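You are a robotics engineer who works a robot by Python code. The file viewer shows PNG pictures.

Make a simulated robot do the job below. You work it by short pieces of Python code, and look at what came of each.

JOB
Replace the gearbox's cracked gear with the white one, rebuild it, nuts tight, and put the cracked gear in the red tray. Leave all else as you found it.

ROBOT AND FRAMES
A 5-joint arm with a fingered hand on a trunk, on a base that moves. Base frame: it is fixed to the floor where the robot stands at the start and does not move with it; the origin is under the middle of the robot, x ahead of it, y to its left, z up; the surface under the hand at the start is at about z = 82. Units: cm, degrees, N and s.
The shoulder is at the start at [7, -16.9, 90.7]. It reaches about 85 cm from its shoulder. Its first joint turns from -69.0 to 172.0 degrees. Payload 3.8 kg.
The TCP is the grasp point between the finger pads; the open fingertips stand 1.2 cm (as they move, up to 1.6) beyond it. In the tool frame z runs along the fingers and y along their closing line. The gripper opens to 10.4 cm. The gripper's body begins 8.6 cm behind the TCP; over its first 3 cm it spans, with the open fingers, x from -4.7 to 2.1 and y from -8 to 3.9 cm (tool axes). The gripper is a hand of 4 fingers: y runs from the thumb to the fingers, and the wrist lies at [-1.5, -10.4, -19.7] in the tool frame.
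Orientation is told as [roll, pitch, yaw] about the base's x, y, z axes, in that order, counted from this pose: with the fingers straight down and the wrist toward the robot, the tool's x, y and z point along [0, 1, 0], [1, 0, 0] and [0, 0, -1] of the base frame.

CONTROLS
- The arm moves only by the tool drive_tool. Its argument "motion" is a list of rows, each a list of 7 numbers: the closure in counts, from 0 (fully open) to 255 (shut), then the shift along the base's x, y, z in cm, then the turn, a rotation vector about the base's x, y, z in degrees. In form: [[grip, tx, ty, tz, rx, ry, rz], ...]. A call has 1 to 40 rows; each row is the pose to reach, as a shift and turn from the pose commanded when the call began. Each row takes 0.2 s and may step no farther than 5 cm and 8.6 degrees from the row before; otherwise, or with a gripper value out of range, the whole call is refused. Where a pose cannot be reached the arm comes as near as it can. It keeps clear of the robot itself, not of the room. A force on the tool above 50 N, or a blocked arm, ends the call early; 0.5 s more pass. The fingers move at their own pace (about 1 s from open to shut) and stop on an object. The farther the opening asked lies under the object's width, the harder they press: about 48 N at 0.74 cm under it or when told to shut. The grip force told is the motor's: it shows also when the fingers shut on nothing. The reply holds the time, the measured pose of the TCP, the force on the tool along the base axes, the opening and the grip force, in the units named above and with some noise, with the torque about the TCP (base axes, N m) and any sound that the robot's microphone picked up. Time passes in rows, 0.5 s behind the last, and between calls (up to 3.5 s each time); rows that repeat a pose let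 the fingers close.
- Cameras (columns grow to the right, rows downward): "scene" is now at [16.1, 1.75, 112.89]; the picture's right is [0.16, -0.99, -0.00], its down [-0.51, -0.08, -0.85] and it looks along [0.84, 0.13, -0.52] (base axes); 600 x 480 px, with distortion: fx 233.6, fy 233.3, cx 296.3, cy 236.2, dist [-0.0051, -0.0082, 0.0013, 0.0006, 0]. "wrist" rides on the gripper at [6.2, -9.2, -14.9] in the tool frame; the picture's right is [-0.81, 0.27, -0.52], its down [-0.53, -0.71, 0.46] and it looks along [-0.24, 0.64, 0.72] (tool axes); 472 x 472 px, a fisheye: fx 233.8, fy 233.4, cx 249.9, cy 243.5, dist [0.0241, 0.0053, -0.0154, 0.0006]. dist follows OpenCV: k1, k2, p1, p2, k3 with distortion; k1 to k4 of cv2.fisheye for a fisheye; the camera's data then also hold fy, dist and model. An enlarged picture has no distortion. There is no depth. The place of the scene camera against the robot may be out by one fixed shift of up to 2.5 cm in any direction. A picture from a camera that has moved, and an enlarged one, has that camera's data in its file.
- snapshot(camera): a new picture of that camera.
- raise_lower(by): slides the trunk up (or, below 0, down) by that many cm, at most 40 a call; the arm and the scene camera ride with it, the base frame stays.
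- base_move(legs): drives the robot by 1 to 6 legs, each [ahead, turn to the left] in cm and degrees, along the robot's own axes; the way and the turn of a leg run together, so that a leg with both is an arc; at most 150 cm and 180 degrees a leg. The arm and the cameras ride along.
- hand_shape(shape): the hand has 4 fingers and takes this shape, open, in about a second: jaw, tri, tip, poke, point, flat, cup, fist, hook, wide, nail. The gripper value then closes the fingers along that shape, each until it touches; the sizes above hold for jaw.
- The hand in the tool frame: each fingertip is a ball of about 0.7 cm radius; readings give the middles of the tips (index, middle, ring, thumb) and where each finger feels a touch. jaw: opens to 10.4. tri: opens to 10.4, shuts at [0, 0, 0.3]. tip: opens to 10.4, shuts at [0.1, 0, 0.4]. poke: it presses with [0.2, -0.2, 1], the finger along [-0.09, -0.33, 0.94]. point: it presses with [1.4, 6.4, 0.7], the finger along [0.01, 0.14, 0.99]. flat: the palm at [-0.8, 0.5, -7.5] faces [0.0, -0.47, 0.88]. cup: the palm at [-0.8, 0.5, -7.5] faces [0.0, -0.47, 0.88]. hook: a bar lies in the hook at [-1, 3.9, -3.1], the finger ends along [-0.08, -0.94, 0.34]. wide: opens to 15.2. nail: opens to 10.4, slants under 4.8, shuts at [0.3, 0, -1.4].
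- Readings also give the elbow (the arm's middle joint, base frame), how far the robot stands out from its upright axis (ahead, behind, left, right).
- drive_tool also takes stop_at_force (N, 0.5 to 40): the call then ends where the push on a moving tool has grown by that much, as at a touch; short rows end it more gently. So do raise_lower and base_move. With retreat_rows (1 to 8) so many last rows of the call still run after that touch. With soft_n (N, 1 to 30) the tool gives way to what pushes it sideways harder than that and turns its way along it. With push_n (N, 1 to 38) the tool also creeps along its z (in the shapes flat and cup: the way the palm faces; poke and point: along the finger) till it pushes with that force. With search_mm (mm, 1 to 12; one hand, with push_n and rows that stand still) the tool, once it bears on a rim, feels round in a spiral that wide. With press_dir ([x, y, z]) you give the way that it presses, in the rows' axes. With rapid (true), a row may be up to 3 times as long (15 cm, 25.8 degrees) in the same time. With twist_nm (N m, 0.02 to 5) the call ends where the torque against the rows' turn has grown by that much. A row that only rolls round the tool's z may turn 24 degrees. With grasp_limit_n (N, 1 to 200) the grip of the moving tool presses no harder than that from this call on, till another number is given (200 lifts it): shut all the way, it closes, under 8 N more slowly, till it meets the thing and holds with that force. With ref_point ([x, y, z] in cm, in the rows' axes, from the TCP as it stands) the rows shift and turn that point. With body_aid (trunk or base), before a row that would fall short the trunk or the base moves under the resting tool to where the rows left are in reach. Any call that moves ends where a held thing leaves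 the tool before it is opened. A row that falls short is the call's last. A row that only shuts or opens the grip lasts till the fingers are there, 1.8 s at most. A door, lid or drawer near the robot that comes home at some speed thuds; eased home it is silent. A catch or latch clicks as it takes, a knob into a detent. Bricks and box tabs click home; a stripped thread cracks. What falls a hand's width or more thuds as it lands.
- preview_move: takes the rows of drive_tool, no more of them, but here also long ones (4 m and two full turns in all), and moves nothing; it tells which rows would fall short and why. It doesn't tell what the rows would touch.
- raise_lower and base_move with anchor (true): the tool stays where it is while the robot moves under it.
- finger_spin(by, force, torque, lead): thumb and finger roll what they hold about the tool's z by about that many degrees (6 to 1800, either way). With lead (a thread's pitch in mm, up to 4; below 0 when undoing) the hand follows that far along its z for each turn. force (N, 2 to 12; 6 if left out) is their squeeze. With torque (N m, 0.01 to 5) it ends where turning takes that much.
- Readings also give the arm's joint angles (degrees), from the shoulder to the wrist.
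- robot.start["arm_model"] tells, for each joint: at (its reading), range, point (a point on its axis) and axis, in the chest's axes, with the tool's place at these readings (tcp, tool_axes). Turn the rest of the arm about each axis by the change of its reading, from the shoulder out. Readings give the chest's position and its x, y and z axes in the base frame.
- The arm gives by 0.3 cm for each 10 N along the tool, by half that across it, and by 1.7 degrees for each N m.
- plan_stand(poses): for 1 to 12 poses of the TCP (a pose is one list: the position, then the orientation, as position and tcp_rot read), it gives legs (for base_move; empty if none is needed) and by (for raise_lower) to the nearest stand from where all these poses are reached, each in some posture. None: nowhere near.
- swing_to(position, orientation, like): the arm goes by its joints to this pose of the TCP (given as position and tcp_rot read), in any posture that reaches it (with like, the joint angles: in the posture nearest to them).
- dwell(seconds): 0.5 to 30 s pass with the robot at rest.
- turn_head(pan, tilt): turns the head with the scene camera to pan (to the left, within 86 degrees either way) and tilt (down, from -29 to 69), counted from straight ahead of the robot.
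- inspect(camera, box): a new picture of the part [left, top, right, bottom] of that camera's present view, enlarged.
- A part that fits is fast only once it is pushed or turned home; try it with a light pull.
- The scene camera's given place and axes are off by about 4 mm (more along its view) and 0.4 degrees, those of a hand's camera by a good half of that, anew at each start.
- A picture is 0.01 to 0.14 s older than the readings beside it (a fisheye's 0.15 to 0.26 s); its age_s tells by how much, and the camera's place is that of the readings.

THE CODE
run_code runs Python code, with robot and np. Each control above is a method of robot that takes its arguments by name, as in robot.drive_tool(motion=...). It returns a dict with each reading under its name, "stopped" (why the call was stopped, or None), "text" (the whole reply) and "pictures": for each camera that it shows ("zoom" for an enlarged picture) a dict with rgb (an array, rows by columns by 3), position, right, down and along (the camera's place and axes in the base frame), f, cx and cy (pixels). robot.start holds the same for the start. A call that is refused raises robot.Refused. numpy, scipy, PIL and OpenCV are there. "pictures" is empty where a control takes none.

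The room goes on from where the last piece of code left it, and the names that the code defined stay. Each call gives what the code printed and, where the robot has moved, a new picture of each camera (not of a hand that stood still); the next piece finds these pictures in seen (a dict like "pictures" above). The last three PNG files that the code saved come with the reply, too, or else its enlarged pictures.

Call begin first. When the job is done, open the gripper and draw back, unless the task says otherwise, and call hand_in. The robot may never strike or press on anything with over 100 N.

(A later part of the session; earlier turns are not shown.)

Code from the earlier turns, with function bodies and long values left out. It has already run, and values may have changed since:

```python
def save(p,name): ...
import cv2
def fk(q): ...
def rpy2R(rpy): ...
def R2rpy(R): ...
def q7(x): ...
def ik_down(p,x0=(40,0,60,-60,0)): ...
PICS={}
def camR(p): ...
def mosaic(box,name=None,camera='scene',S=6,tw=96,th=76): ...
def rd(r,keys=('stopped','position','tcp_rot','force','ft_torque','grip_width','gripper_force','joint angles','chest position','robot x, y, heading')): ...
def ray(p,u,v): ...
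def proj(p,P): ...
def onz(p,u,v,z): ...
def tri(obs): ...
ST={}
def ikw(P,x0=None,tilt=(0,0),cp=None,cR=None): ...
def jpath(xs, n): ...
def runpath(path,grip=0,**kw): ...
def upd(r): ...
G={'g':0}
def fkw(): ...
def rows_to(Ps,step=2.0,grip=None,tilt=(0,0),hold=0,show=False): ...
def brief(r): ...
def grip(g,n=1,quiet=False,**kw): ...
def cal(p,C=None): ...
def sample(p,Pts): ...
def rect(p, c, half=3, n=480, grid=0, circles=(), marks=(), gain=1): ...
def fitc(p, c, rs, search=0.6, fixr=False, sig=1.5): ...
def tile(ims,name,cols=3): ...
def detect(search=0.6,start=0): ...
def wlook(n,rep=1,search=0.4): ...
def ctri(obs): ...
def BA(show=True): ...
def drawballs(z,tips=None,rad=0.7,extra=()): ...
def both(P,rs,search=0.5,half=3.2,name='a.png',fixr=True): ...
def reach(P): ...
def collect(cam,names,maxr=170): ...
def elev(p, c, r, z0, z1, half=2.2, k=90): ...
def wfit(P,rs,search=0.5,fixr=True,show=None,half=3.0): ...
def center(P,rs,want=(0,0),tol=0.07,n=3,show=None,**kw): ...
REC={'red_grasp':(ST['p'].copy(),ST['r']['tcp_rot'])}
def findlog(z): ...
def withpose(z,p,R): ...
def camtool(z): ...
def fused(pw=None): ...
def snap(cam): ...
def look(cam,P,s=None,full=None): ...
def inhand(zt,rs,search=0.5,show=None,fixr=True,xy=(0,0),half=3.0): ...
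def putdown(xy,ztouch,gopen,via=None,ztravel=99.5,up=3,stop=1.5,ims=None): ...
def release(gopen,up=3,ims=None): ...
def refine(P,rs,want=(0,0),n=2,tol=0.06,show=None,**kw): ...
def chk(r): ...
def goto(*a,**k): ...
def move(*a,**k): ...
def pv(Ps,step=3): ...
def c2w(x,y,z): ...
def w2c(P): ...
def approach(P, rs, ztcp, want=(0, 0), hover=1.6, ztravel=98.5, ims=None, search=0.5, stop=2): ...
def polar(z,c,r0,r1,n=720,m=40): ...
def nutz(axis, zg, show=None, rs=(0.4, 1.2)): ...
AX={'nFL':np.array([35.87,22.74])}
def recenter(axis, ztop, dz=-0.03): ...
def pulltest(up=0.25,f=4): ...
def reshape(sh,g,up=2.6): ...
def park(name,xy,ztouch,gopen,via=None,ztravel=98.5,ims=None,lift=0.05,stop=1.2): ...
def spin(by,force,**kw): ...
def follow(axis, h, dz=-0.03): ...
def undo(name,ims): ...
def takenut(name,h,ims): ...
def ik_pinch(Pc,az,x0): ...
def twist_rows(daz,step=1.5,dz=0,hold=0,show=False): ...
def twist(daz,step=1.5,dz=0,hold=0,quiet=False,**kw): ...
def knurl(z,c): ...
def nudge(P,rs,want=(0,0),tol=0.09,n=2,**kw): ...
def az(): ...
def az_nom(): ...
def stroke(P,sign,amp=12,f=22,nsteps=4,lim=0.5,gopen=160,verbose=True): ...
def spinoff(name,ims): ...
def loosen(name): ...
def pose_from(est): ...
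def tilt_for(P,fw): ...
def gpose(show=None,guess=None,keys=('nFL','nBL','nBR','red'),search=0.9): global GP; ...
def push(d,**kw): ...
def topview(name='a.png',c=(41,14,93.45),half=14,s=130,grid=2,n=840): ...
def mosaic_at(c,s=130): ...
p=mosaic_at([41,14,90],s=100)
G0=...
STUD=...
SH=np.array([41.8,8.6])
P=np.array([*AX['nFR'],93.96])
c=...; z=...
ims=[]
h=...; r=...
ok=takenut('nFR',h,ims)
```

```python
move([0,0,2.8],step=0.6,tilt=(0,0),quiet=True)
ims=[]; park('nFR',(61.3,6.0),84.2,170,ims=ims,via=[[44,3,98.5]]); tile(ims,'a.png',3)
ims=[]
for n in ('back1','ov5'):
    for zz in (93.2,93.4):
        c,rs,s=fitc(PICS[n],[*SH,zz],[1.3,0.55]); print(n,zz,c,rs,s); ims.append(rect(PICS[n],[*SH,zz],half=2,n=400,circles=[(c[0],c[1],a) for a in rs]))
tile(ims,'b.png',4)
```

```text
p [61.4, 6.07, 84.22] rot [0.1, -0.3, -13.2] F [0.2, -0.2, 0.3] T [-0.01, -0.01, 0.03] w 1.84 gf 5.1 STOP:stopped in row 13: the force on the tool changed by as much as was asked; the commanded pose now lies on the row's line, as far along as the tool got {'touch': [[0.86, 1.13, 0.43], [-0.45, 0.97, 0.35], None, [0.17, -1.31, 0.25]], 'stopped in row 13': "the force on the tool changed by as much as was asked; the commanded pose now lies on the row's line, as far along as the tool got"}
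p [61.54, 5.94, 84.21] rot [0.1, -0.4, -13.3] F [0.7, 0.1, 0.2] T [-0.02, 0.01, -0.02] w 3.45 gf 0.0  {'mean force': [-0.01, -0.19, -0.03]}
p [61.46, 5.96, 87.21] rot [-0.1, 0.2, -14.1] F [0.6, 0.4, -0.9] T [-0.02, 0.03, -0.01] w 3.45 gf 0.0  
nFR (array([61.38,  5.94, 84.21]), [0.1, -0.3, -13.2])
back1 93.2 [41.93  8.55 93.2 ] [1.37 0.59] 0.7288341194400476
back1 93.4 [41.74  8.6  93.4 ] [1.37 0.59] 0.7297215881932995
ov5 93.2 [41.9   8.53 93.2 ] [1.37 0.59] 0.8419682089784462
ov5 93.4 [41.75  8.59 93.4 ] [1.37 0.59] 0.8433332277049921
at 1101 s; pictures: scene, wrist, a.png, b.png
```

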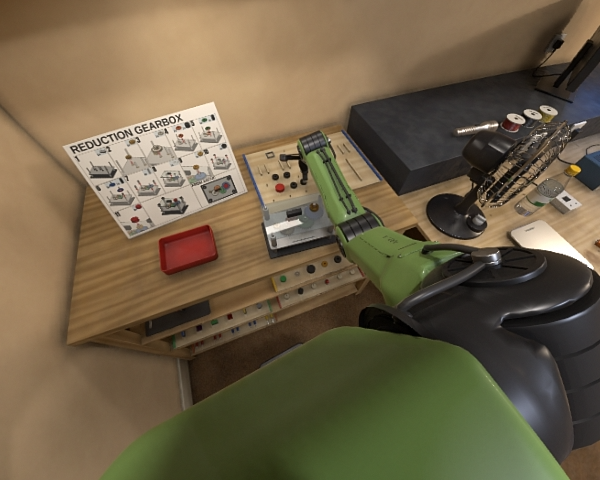

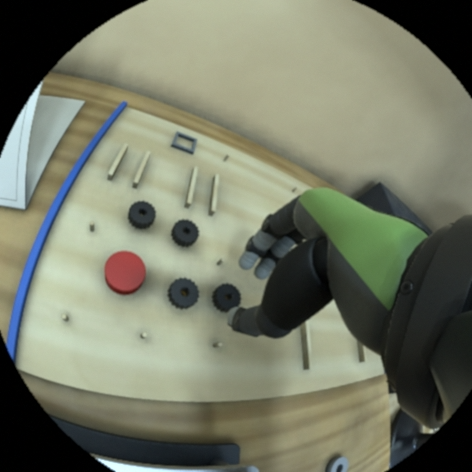

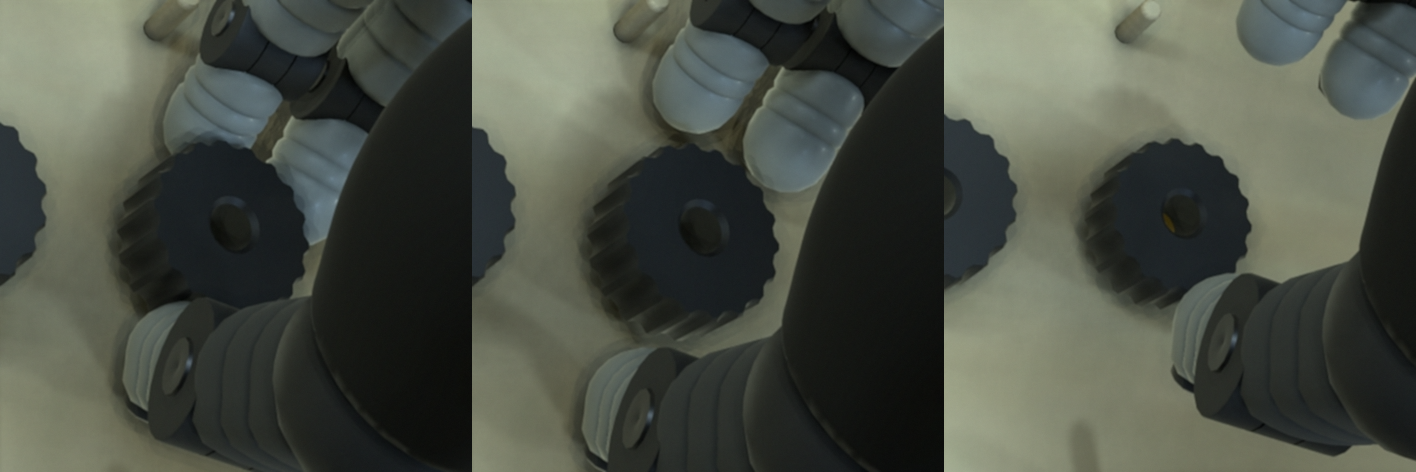

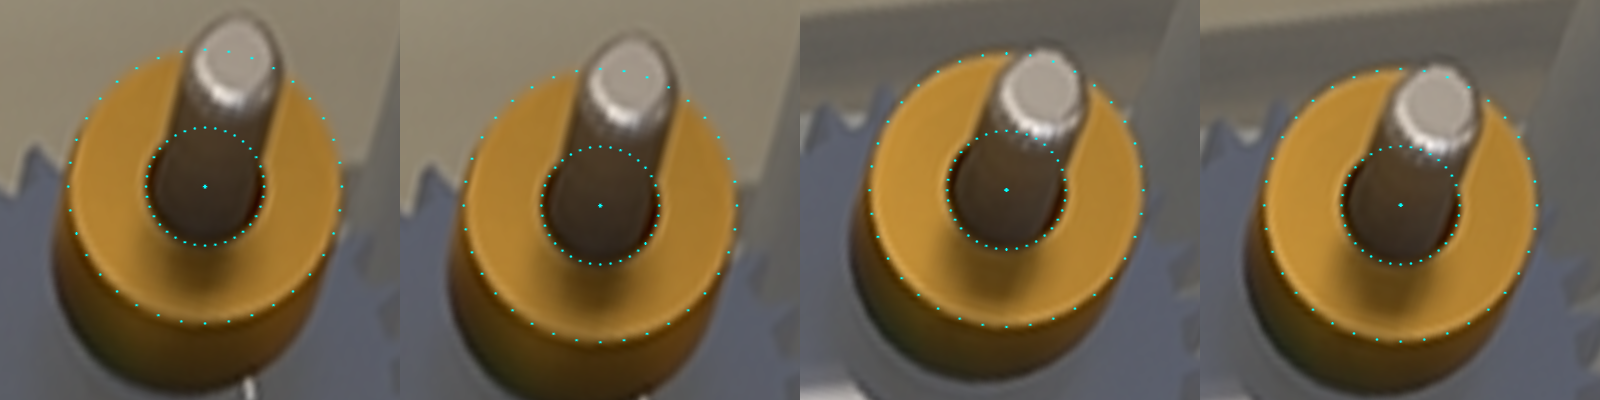

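```python
B=np.array([41.79,8.58,93.35]); grip(158,quiet=True)
goto([[ST['p'][0],ST['p'][1],98.5]],quiet=True)
ims=[]
c,t,z=approach(B,[1.37,0.59],94.0,want=(0,0.05),hover=2.2)
c,t,z=nudge(B,[1.37,0.59],want=(0,0.05),n=1)
r=move([0,0,-0.6],step=0.05,stop_at_force=1.2,tilt=(0,0))
move([0,0,0.08],quiet=True)
r=grip(255,n=5,grasp_limit_n=9); print(r['fingertips']); zt=fused()[0][2]-93.35; print(zt)
inhand(zt,[1.37,0.59],show=ims)
r=move([0,0,0.7],step=0.1,stop_at_force=4,tilt=(0,0),hold=2)
inhand(zt,[1.37,0.59],show=ims); tile(ims,'a.png',4)
```

```text
wrist fit [41.89  8.67 93.35] [1.37 0.59] 0.78 tool [0.21 0.16 2.03]
p [41.95, 8.6, 94.05] rot [0.2, -0.2, -14.6] F [-0.3, -0.3, -0.3] T [-0.03, 0.01, 0.02] w 3.84 gf 0.2  
wrist fit [41.95  8.59 93.35] [1.37 0.59] 0.71 tool [-0.09  0.06  0.73]
wrist fit [41.94  8.6  93.35] [1.37 0.59] 0.71 tool [-0.09  0.05  0.73]
wrist fit [41.9   8.63 93.35] [1.37 0.59] 0.68 tool [0.01 0.03 0.7 ]
p [41.95, 8.66, 93.9] rot [0.2, -0.3, -14.6] F [-0.3, -0.1, 0.9] T [0.02, 0.05, -0.01] w 3.87 gf 0.0 STOP:stopped in row 8: the force on the tool changed by as much as was asked; the commanded pose now lies on the row's line, as far along as the tool got {'touch': [None, None, None, [0.28, -3.1, 1.16]], 'stopped in row 8': "the force on the tool changed by as much as was asked; the commanded pose now lies on the row's line, as far along as the tool got"}
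p [41.89, 8.66, 94.01] rot [0.1, -0.3, -14.6] F [0.7, -0.4, 3.5] T [-0.05, 0.05, 0.02] w 1.81 gf 9.3  {'mean force': [0.6, -0.1, 0.94], 'touch': [[0.68, 1.21, 0.59], [-0.67, 1.06, 0.6], None, [0.04, -1.48, 0.6]]}
[[0.93, 1.64, 0.52], [-0.9, 1.48, 0.4], [-2.56, -0.48, -6.52], [-0.12, -1.93, 0.34]]
0.6585318179729853
in hand [ 0.01 -0.01  0.66] [1.37 0.59] 0.58 world [41.89  8.65 93.35]
p [42.08, 8.53, 94.57] rot [-0.1, 0.1, -14.9] F [1.2, -0.6, -0.5] T [-0.03, 0.01, 0.02] w 1.74 gf 7.9 STOP:stopped in row 9: the held thing left the tool; the commanded pose is now the measured one {'mean force': [0.62, -0.18, -0.78], 'touch': [[0.46, 1.2, 1.09], [-0.51, 1.1, 0.91], None, [0.08, -0.63, 0.15]], 'stopped in row 9': 'the held thing left the tool; the commanded pose is now the measured one'}
in hand [ 0.21 -0.41  0.66] [1.37 0.59] 0.49 world [41.62  8.83 93.87]
at 1119 s; pictures: scene, wrist, a.png
```

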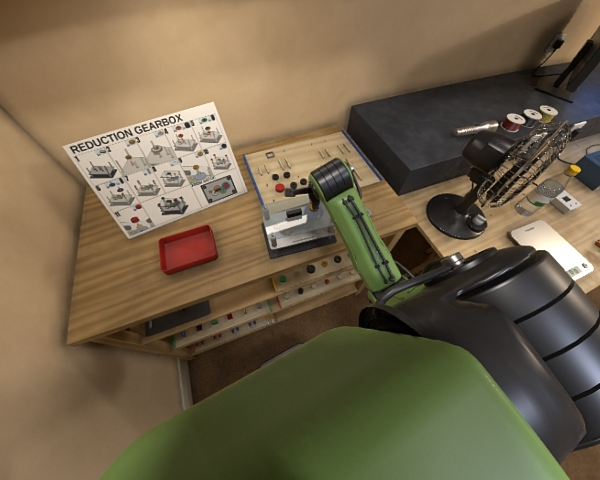

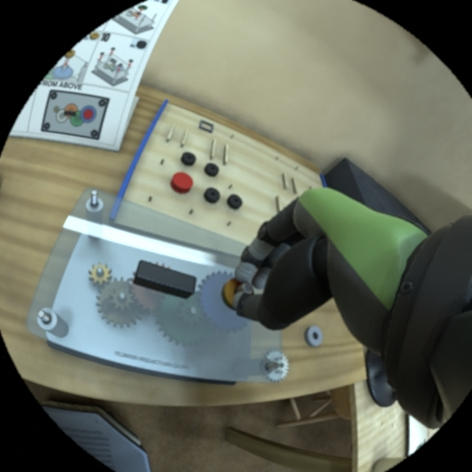

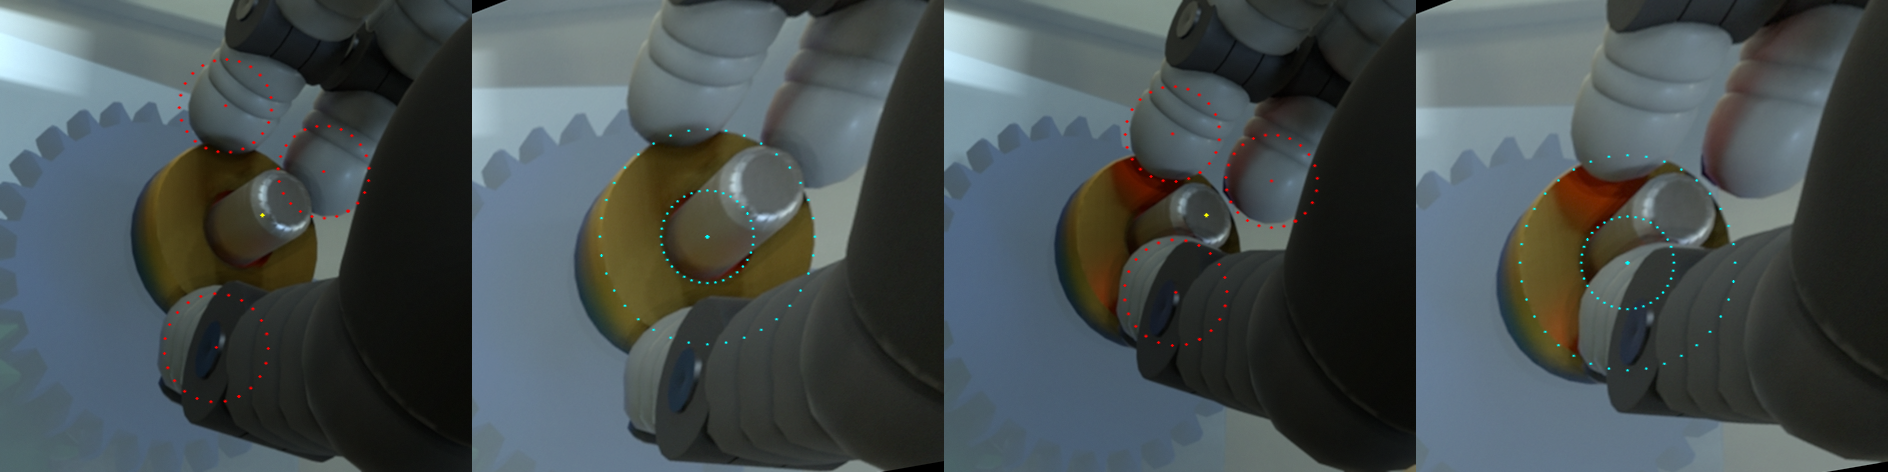

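```python
print(ST['r']['fingertips'])
r=grip(158,n=2); r=move([0,0,3.5],step=0.5,tilt=(0,0))
ims=[]; wfit(B,[1.37,0.59],show=ims); tile(ims,'b.png')
goto([[43,-2,99]],quiet=True); upd(robot.dwell(seconds=0.5))
p=mosaic_at([41,14,90],s=100); PICS['ov6']=p
zw=look('wrist',[41,12,93],s=200)
tile([rect(p,[41.1,14.7,94.35],half=4,n=640,grid=1,gain=1.8),rect(p,[41.1,13.7,92.6],half=12,n=640,grid=2)],'a.png')
for P in ((41.1,14.7,93.9),(41.1,14.7,96),(41.1,14.7,98.5)): print(reach(P))
```

```text
[[0.78, 1.13, 0.37], [-0.98, 1.33, 0.34], [-2.54, -0.38, -6.53], [0.03, -1.24, 0.09]]
p [42.03, 8.57, 94.6] rot [-0.1, 0.1, -14.9] F [0.6, 0.3, 0.2] T [-0.04, -0.02, -0.01] w 3.93 gf 0.1  {'mean force': [0.01, -0.18, -0.24]}
p [41.95, 8.6, 98.12] rot [0.0, 0.1, -16.4] F [0.5, -0.3, -0.2] T [-0.01, 0.0, 0.01] w 3.93 gf 0.1  
wrist fit [41.96  8.68 93.35] [1.37 0.59] 0.68 tool [ 0.04 -0.01  4.77]
[  9.   8. 124. -96.  13.] err 0.00 rpy [-0.   -0.    0.23] elbow [ 8.64  6.48 96.81] wrist [ 30.66  13.17 113.63]
[  11.    8.  126. -101.   13.] err 0.00 rpy [-0.   -0.   -0.22] elbow [10.01  6.7  97.18] wrist [ 30.64  13.25 115.73]
[  14.    8.  128. -106.   13.] err 0.00 rpy [-0.   -0.   -0.71] elbow [11.81  7.02 97.78] wrist [ 30.63  13.34 118.23]
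at 1125 s; pictures: scene, wrist, b.png, a.png
```

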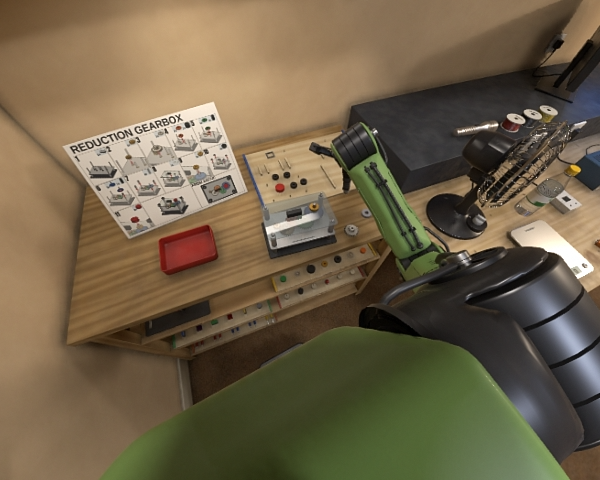

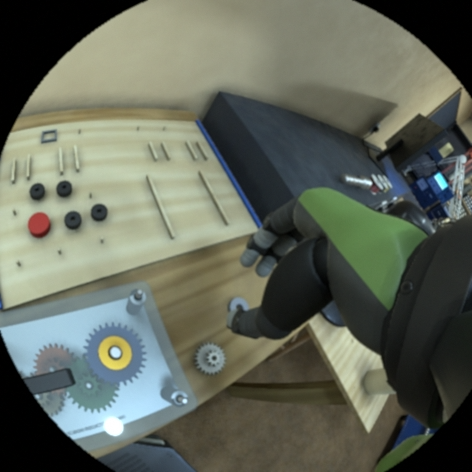

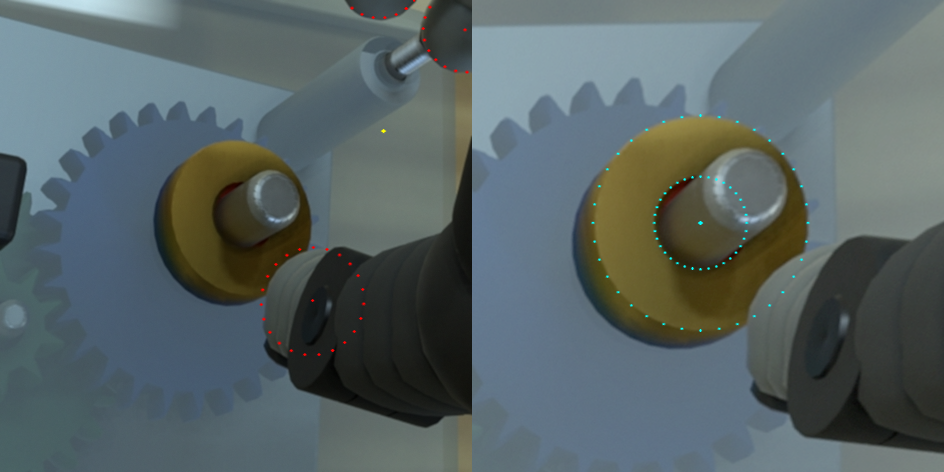

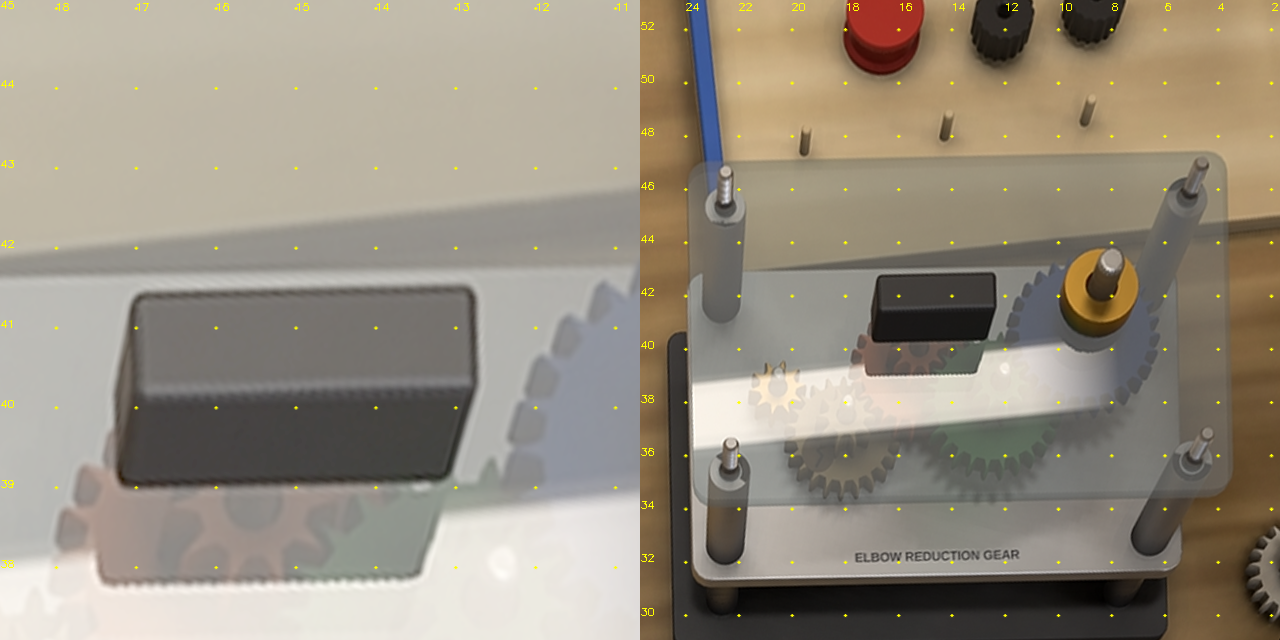

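```python
def heading(): return np.degrees(np.arctan2(ST['cR'][1,0],ST['cR'][0,0]))
r=upd(robot.base_move(legs=[[0,-2.6]])); upd(robot.dwell(seconds=1)); print(heading())
for P in ((41.05,14.1,94),(41.05,14.1,96),(64.5,-7.8,99),(64.5,-7.8,85.4),(63.5,-7.8,85.4)): print(reach(P))
grip(178)
Hc=np.array([41.03,14.1,94.1])
goto([[42,8,98.5],[Hc[0],Hc[1],98.5],[Hc[0],Hc[1],96]],step=1.5); upd(robot.dwell(seconds=0.5))
z=look('wrist',Hc+[0,0.8,0],s=100); t=z['tcp']; print(t,R2rpy(z['tR']))
tile([drawballs(z),rect(z,Hc,half=3.5,n=600,grid=1,gain=1.8,marks=[t[:2]])],'a.png')
```

```text
9.515072931349307
[ 10.   5. 123. -96.   8.] err 0.00 rpy [ 0.   -0.    2.01] elbow [ 8.35  7.35 96.68] wrist [ 30.66  12.24 113.73]
[  12.    5.  125. -100.    8.] err 0.00 rpy [ 0.   -0.    1.76] elbow [ 9.64  7.53 97.06] wrist [ 30.65  12.29 115.73]
[ 51.  24.  55. -75.  25.] err 0.00 rpy [  0.   -0.  -30.6] elbow [ 27.12  -0.64 112.43] wrist [ 54.74  -3.76 118.73]
[ 51.  22.  28. -47.  23.] err 0.00 rpy [  0.    -0.   -26.17] elbow [ 27.34   0.82 112.04] wrist [ 54.46  -4.53 105.13]
[ 47.  22.  37. -51.  25.] err 0.00 rpy [  0.    -0.   -27.61] elbow [ 25.87   0.39 110.04] wrist [ 53.55  -4.28 105.13]
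p [41.66, -4.53, 98.81] rot [-0.2, -0.7, -49.3] F [0.2, 0.7, 0.0] T [0.03, -0.02, 0.01] w 3.28 gf 0.0  {'mean force': [0.06, -0.08, -0.2]}
p [41.01, 14.2, 96.02] rot [-0.1, 0.2, 1.7] F [0.1, -0.4, 0.1] T [0.0, 0.01, -0.01] w 3.25 gf 0.1  
[41.02 14.14 96.05] [-0.1   0.07  1.73]
at 1132 s; pictures: scene, wrist, a.png
```

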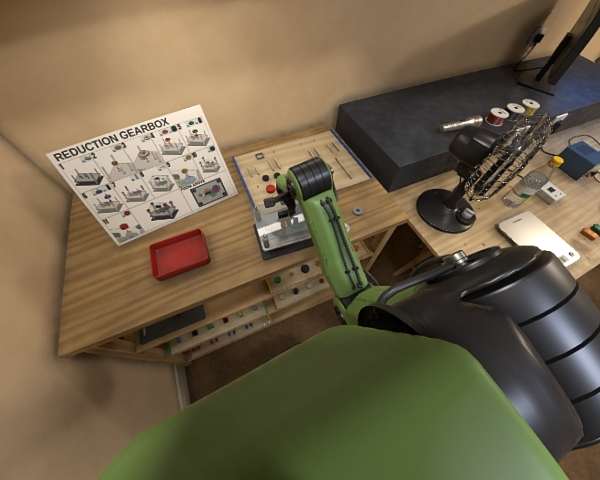

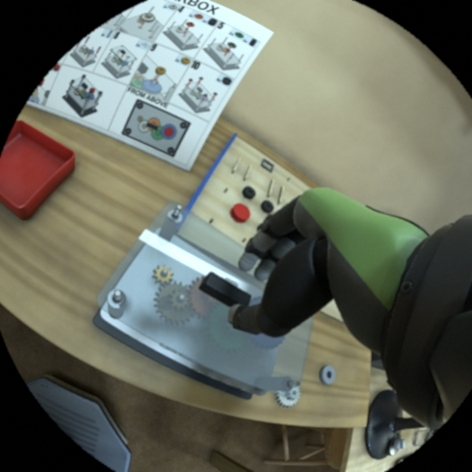

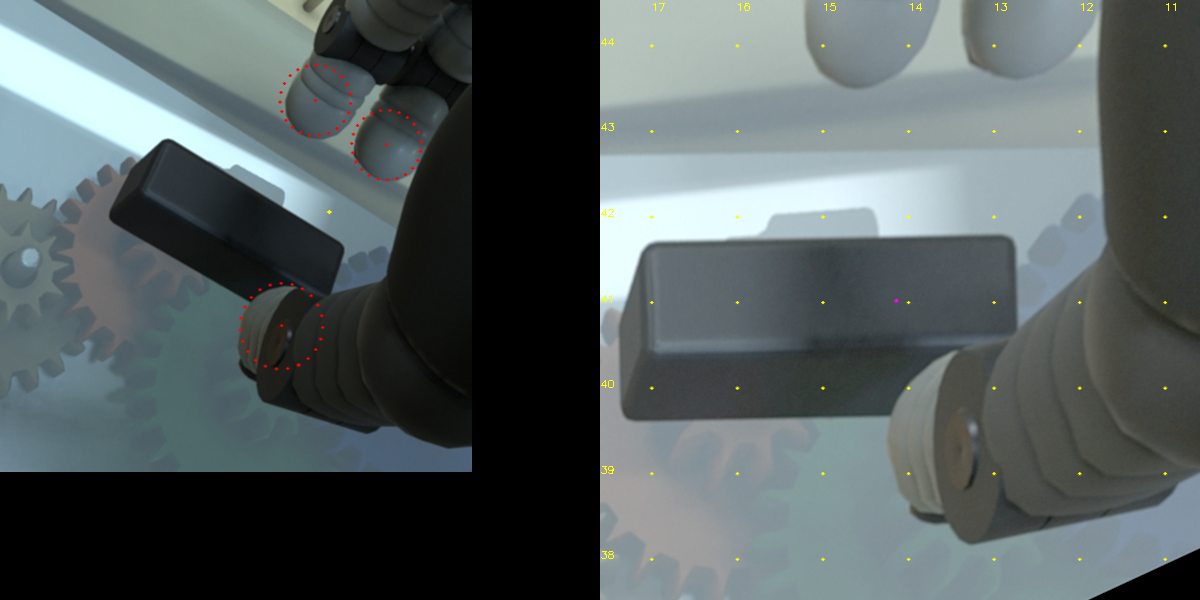

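```python
r=move([0.05,0.02,94.02-t[2]],step=0.25,stop_at_force=1.5,tilt=(0,0))
r=grip(255,n=5,grasp_limit_n=20); print(r['fingertips']); upd(robot.dwell(seconds=0.5))
REC['cover_grasp']=fused(); print(REC['cover_grasp'][0],R2rpy(REC['cover_grasp'][1]))
def coverviews(tag):
    full=snap('wrist'); d={'full':full}
    for k,P in (('FL',[*STUD['nFL'],92.6]),('BL',[*STUD['nBL'],92.6]),('H',[41,15.5,94])):
        d[k]=look('wrist',P,full=full)
    d['scene']=mosaic_at([41,14,92],s=100); REC[tag]=d; return d
d=coverviews('cov0')
r=move([0,0,0.6],step=0.1,stop_at_force=6,tilt=(0,0),hold=3); print(r['fingertips'])
d1=coverviews('cov1')
tile([d['FL']['rgb'],d['BL']['rgb'],d['H']['rgb'],d1['FL']['rgb'],d1['BL']['rgb'],d1['H']['rgb']],'a.png',3); tile([d['scene']['rgb'],d1['scene']['rgb']],'b.png')
```

```text
p [41.08, 14.16, 94.04] rot [0.1, 0.1, 1.7] F [-0.2, -0.4, 0.7] T [0.0, 0.01, -0.01] w 3.25 gf 0.0  
p [41.11, 14.16, 94.07] rot [0.1, 0.0, 1.7] F [-0.5, 0.7, -0.4] T [-0.01, -0.06, 0.08] w 0.95 gf 20.2  {'mean force': [0.21, -0.11, 0.12], 'touch': [[0.77, 0.63, 0.34], [-0.82, 0.67, 0.45], None, [0.05, -0.81, 0.23]]}
[[0.87, 1.07, 0.37], [-0.82, 1.0, 0.4], [-2.46, -0.58, -6.28], [0.03, -1.28, 0.21]]
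[41.1  14.16 94.07] [0.08 0.05 1.76]
p [41.14, 14.22, 94.45] rot [0.1, 0.0, 1.7] F [1.3, -0.1, -2.0] T [0.04, 0.0, 0.04] w 0.97 gf 19.6  {'mean force': [0.99, -0.71, -1.99], 'touch': [[0.85, 0.65, 0.44], [-0.98, 0.63, 0.42], None, [0.03, -0.72, 0.24]]}
[[0.87, 1.07, 0.37], [-1.01, 1.07, 0.37], [-2.47, -0.39, -6.45], [0.0, -1.21, 0.16]]
at 1139 s; pictures: scene, wrist, a.png, b.png
```

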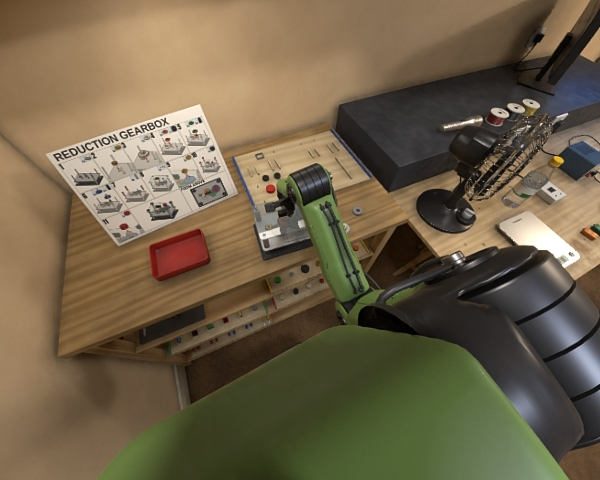

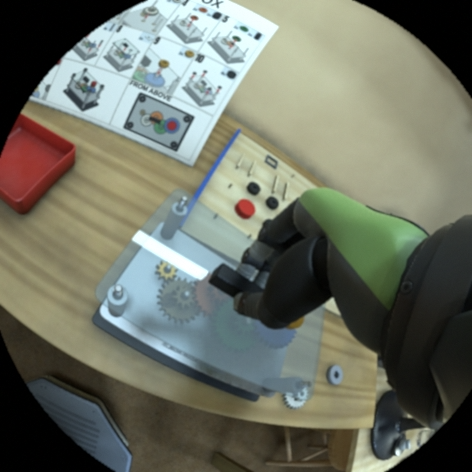

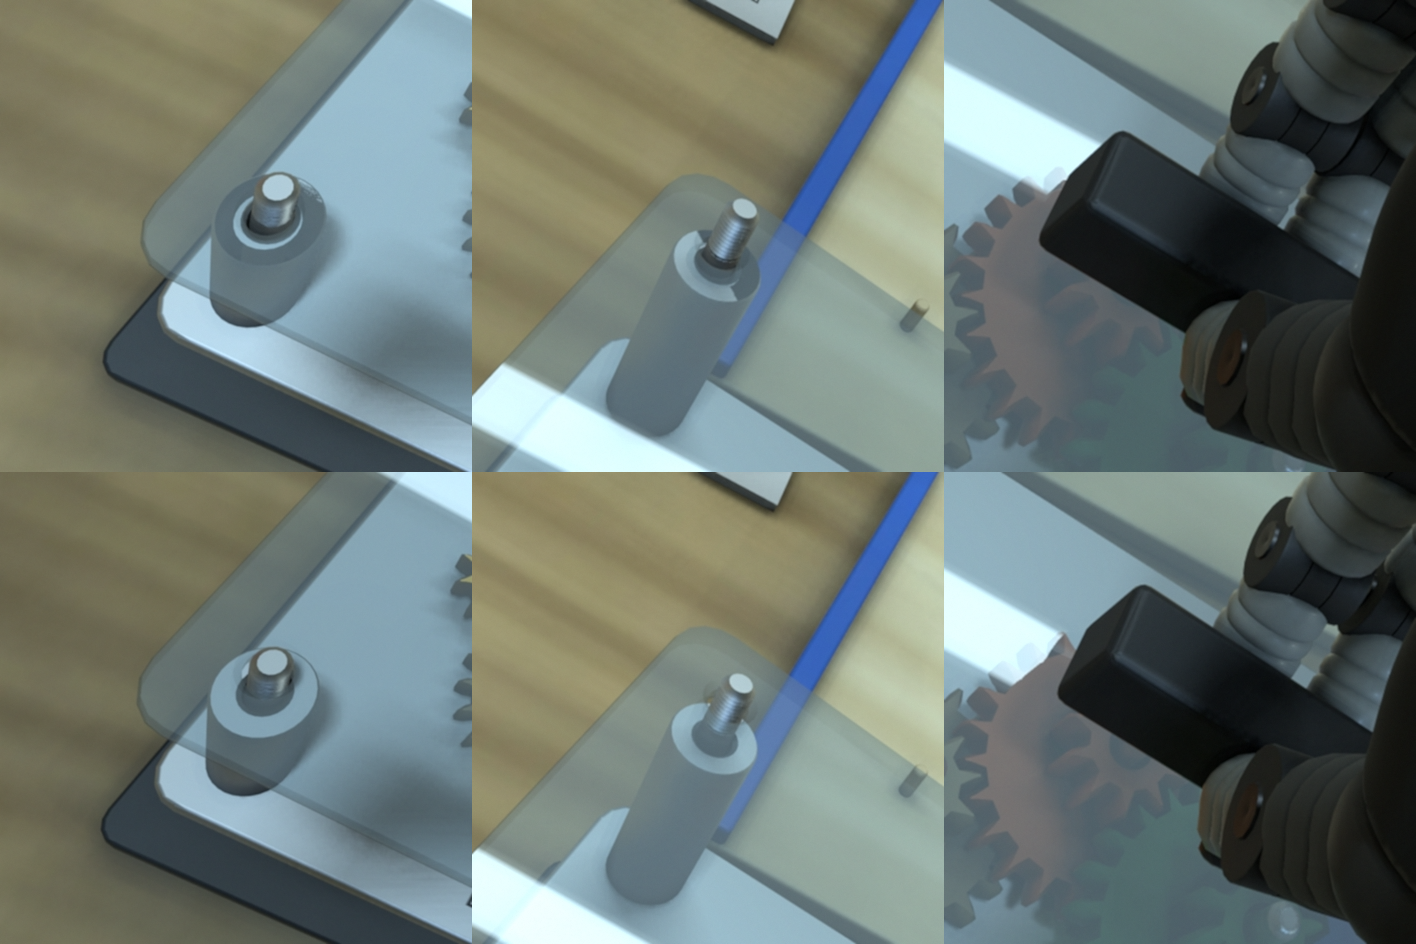

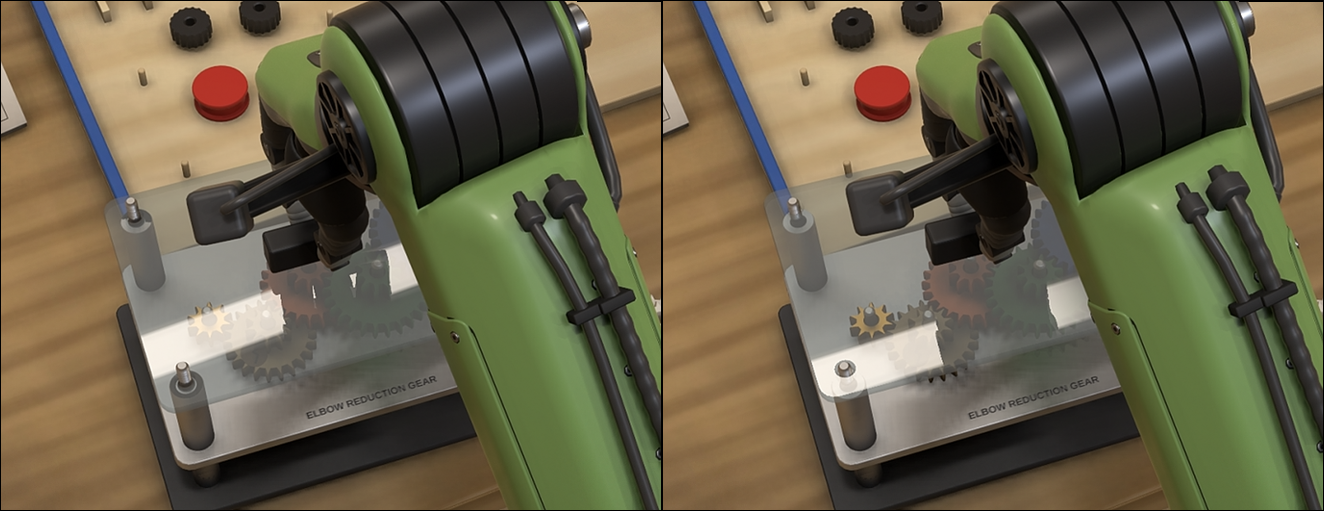

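```python
ims=[]
for dz in (0.9,1.0,1.2):
    r=move([0,0,dz],step=0.1,stop_at_force=4,tilt=(0,0),hold=3)
    full=snap('wrist')
    ims+=[look('wrist',[40,7,91],s=130,full=full)['rgb'],look('wrist',[40,20,93],s=200,full=full)['rgb']]
    if r['stopped']: break
tile(ims[0::2]+ims[1::2],'a.png',len(ims)//2)
```

```text
p [41.23, 14.16, 95.52] rot [0.1, 0.1, 1.7] F [-0.4, -0.3, -3.0] T [0.03, 0.01, 0.01] w 0.92 gf 20.4  {'mean force': [0.67, -0.73, -2.46], 'touch': [[0.76, 0.73, 0.27], [-1.02, 0.58, 0.52], None, [-0.16, -0.82, 0.19]]}
p [41.34, 14.35, 96.51] rot [0.0, 0.1, 1.6] F [1.3, 0.4, -1.3] T [0.02, -0.01, 0.0] w 0.89 gf 20.2  {'mean force': [0.05, -0.32, -2.11], 'touch': [[0.8, 0.49, 0.35], [-1.09, 0.47, 0.31], None, [-0.13, -0.96, 0.2]]}
p [41.26, 14.1, 97.85] rot [-0.1, -0.4, 1.6] F [0.6, -0.2, -1.7] T [0.03, 0.02, 0.01] w 0.89 gf 19.7  {'mean force': [0.41, 0.03, -2.19], 'touch': [[0.77, 0.5, 0.39], [-1.11, 0.52, 0.35], None, [-0.15, -0.85, 0.25]]}
at 1147 s; pictures: scene, wrist, a.png
```

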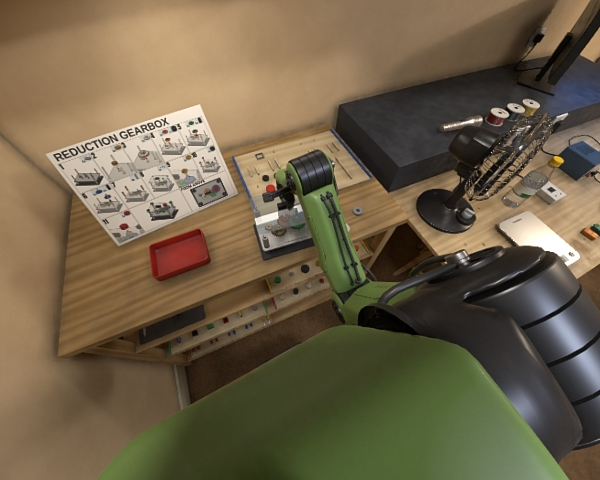

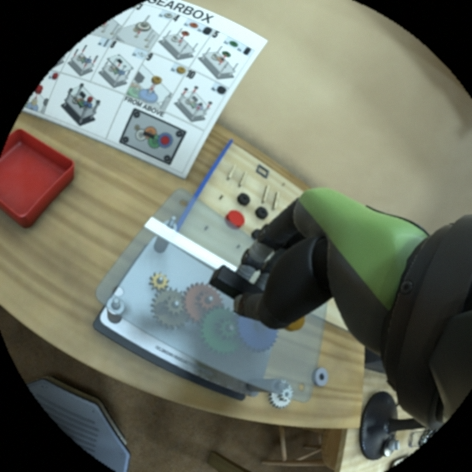

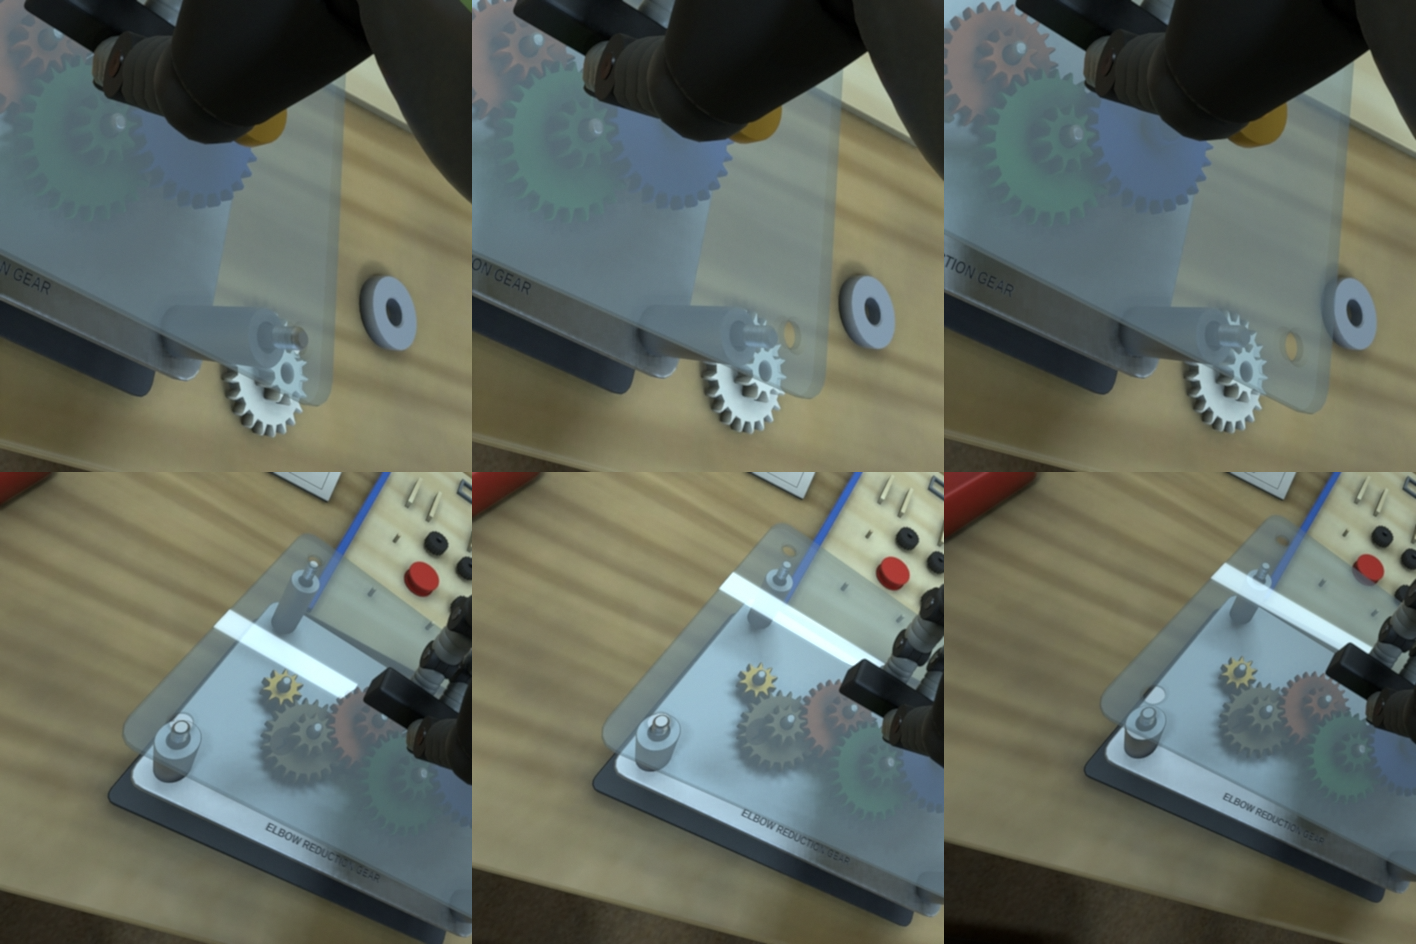

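```python
r=goto([[41.2,14.1,99.5],[52,4,100],[64.2,-7.9,98]],step=1.5)
r=goto([[64.2,-7.9,88]],step=1.0,stop_at_force=3); upd(robot.dwell(seconds=0.5))
p=mosaic_at([63,-6,85],s=110); zw=look('wrist',[62,-3,85],s=230)
tile([p['rgb'],zw['rgb']],'a.png')
```

```text
p [64.17, -7.92, 97.85] rot [0.1, 0.2, -31.2] F [0.2, 0.0, -1.2] T [-0.01, 0.0, 0.02] w 0.78 gf 19.8  {'touch': [[0.79, 0.58, 0.53], [-0.8, 0.51, 0.33], None, [0.1, -0.84, 0.28]]}
p [64.31, -7.79, 87.98] rot [0.2, -0.1, -28.2] F [0.2, -1.0, -2.1] T [0.05, 0.01, 0.0] w 0.78 gf 19.7  {'touch': [[0.8, 0.58, 0.28], [-0.82, 0.58, 0.35], None, [0.1, -0.82, 0.34]]}
at 1157 s; pictures: scene, wrist, a.png
```

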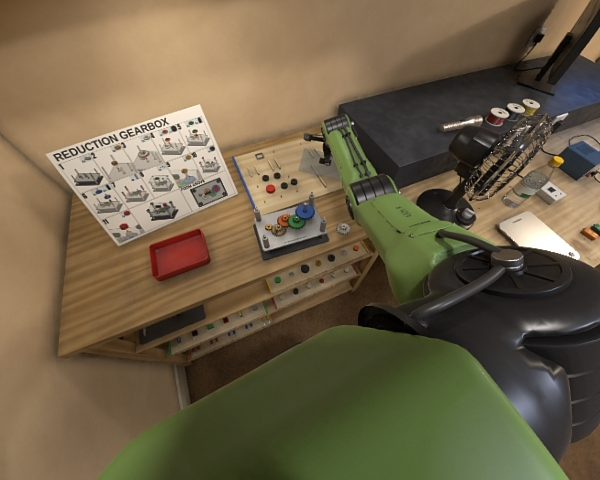

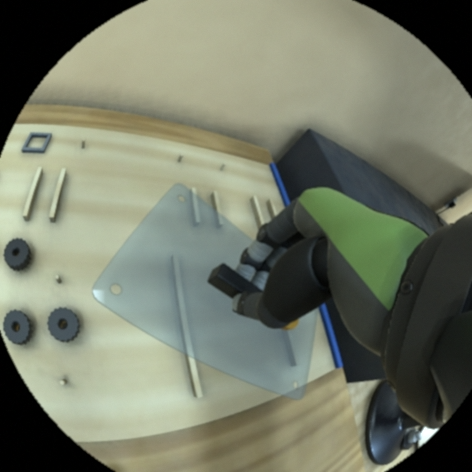

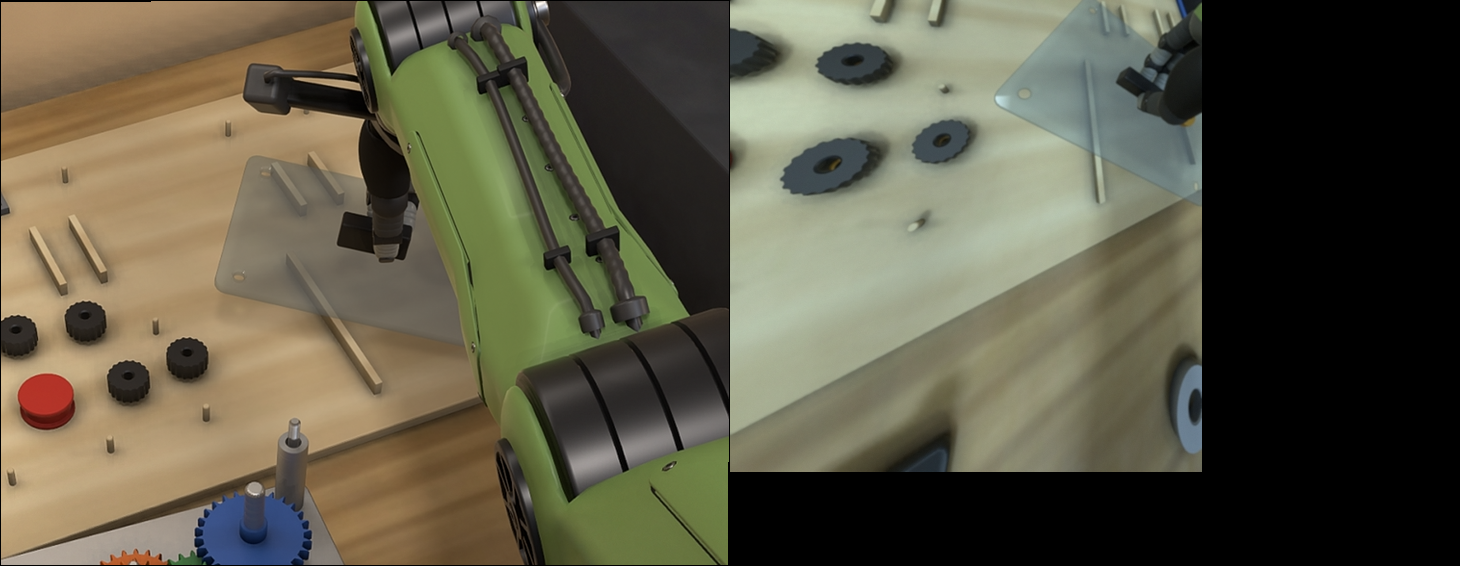

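```python
print(onz(cal(p),216,285,86.4))
r=goto([[64.3,-8.0,85.0]],step=0.1,stop_at_force=2.0)
r=upd(robot.dwell(seconds=1)); brief(r)
r=move([0,0,-0.1],hold=3)
REC['cover_park_full']=snap('wrist')
ims=[]; REC['cover_park']=release(180,ims=ims); print(REC['cover_park'])
tile(ims,'a.png')
```

```text
[64.34  3.34 86.4 ]
p [64.05, -7.96, 85.98] rot [-0.2, -0.1, -27.0] F [-0.2, 0.0, -1.7] T [-0.03, -0.02, 0.01] w 0.82 gf 19.9 STOP:stopped in row 25: the force on the tool changed by as much as was asked; the commanded pose now lies on the row's line, as far along as the tool got {'touch': [[0.9, 0.63, 0.37], [-0.76, 0.53, 0.27], None, [-0.05, -0.79, 0.36]], 'stopped in row 25': "the force on the tool changed by as much as was asked; the commanded pose now lies on the row's line, as far along as the tool got"}
p [64.06, -7.98, 86.01] rot [-0.2, -0.1, -27.0] F [0.1, -0.2, -1.5] T [-0.04, 0.01, -0.01] w 0.89 gf 20.5  {'mean force': [0.1, -0.08, -0.71], 'touch': [[0.91, 0.59, 0.28], [-0.79, 0.66, 0.36], None, [0.14, -0.78, 0.25]]}
p [64.08, -7.96, 85.93] rot [-0.3, -0.1, -26.8] F [0.0, -0.6, -0.9] T [-0.05, -0.02, 0.0] w 0.9 gf 19.7  {'mean force': [0.03, -0.58, 0.09], 'touch': [[0.91, 0.66, 0.36], [-0.84, 0.57, 0.33], None, [0.04, -0.83, 0.25]]}
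p [64.09, -7.92, 85.91] rot [-0.2, 0.0, -26.8] F [0.3, -0.4, 0.4] T [-0.01, 0.0, 0.03] w 3.18 gf 0.1  {'mean force': [-0.09, -0.42, 0.24]}
p [64.01, -7.82, 88.88] rot [-0.2, -0.1, -28.4] F [-0.3, -0.2, -0.1] T [0.01, 0.0, 0.0] w 3.19 gf 0.0  
(array([64.05, -7.99, 85.96]), [-0.3, -0.1, -26.8])
at 1168 s; pictures: scene, wrist, a.png
```

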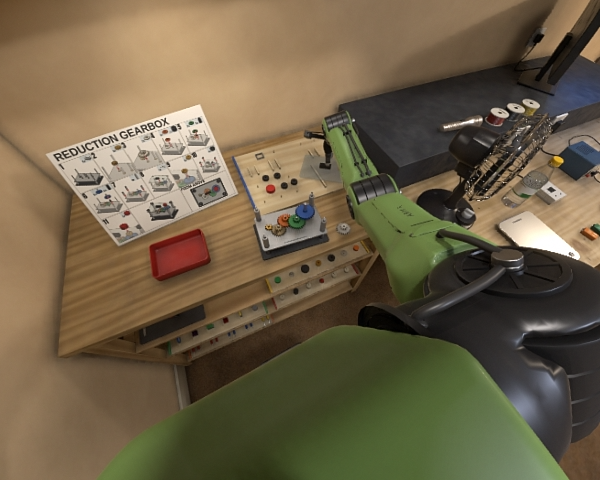

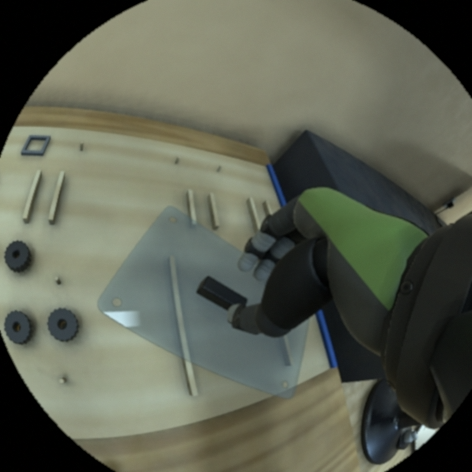

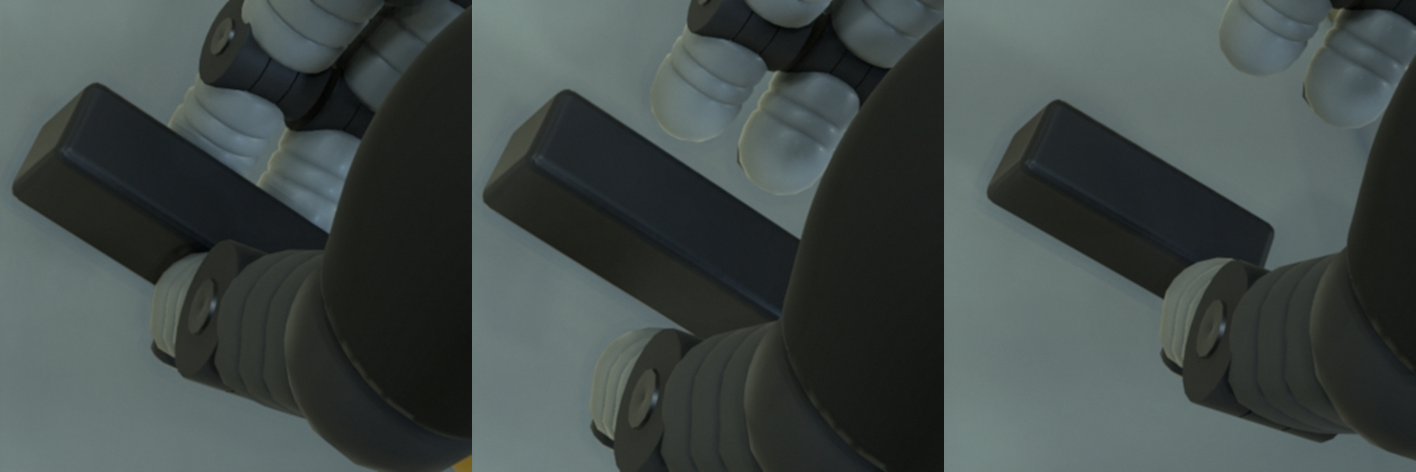

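```python
goto([[63,-8,97],[52,-10,99]],quiet=True); upd(robot.turn_head(pan=-25,tilt=58)); upd(robot.dwell(seconds=1))
PICS['open1']=mosaic_at([41,14,89],s=100)
pcv=mosaic_at([62,-8,85],s=100)
goto([[64,-10,108]],quiet=True)
upd(robot.raise_lower(by=-14)); upd(robot.turn_head(pan=-25,tilt=48)); upd(robot.dwell(seconds=1)); brief(ST['r']); print(ST['r']['elbow'])
PICS['open2']=mosaic_at([41,14,89],s=125)
upd(robot.raise_lower(by=14)); upd(robot.turn_head(pan=-25,tilt=58))
goto([[52,-10,99]],quiet=True)
up=lambda im,k: cv2.resize(im,None,fx=k,fy=k,interpolation=cv2.INTER_CUBIC)
tile([up(PICS['open1']['rgb'],2)],'a.png'); tile([up(PICS['open2']['rgb'],1.7)],'b.png'); tile([pcv['rgb']],'c.png')
```

```text
p [64.01, -10.06, 94.21] rot [0.1, 0.1, -33.4] F [0.2, -0.3, -0.2] T [0.0, 0.0, -0.01] w 3.19 gf 0.2  {'mean force': [0.1, -0.14, 0.01]}
[28.42, -2.29, 102.23]
at 1184 s; pictures: scene, wrist, a.png, b.png, c.png
```

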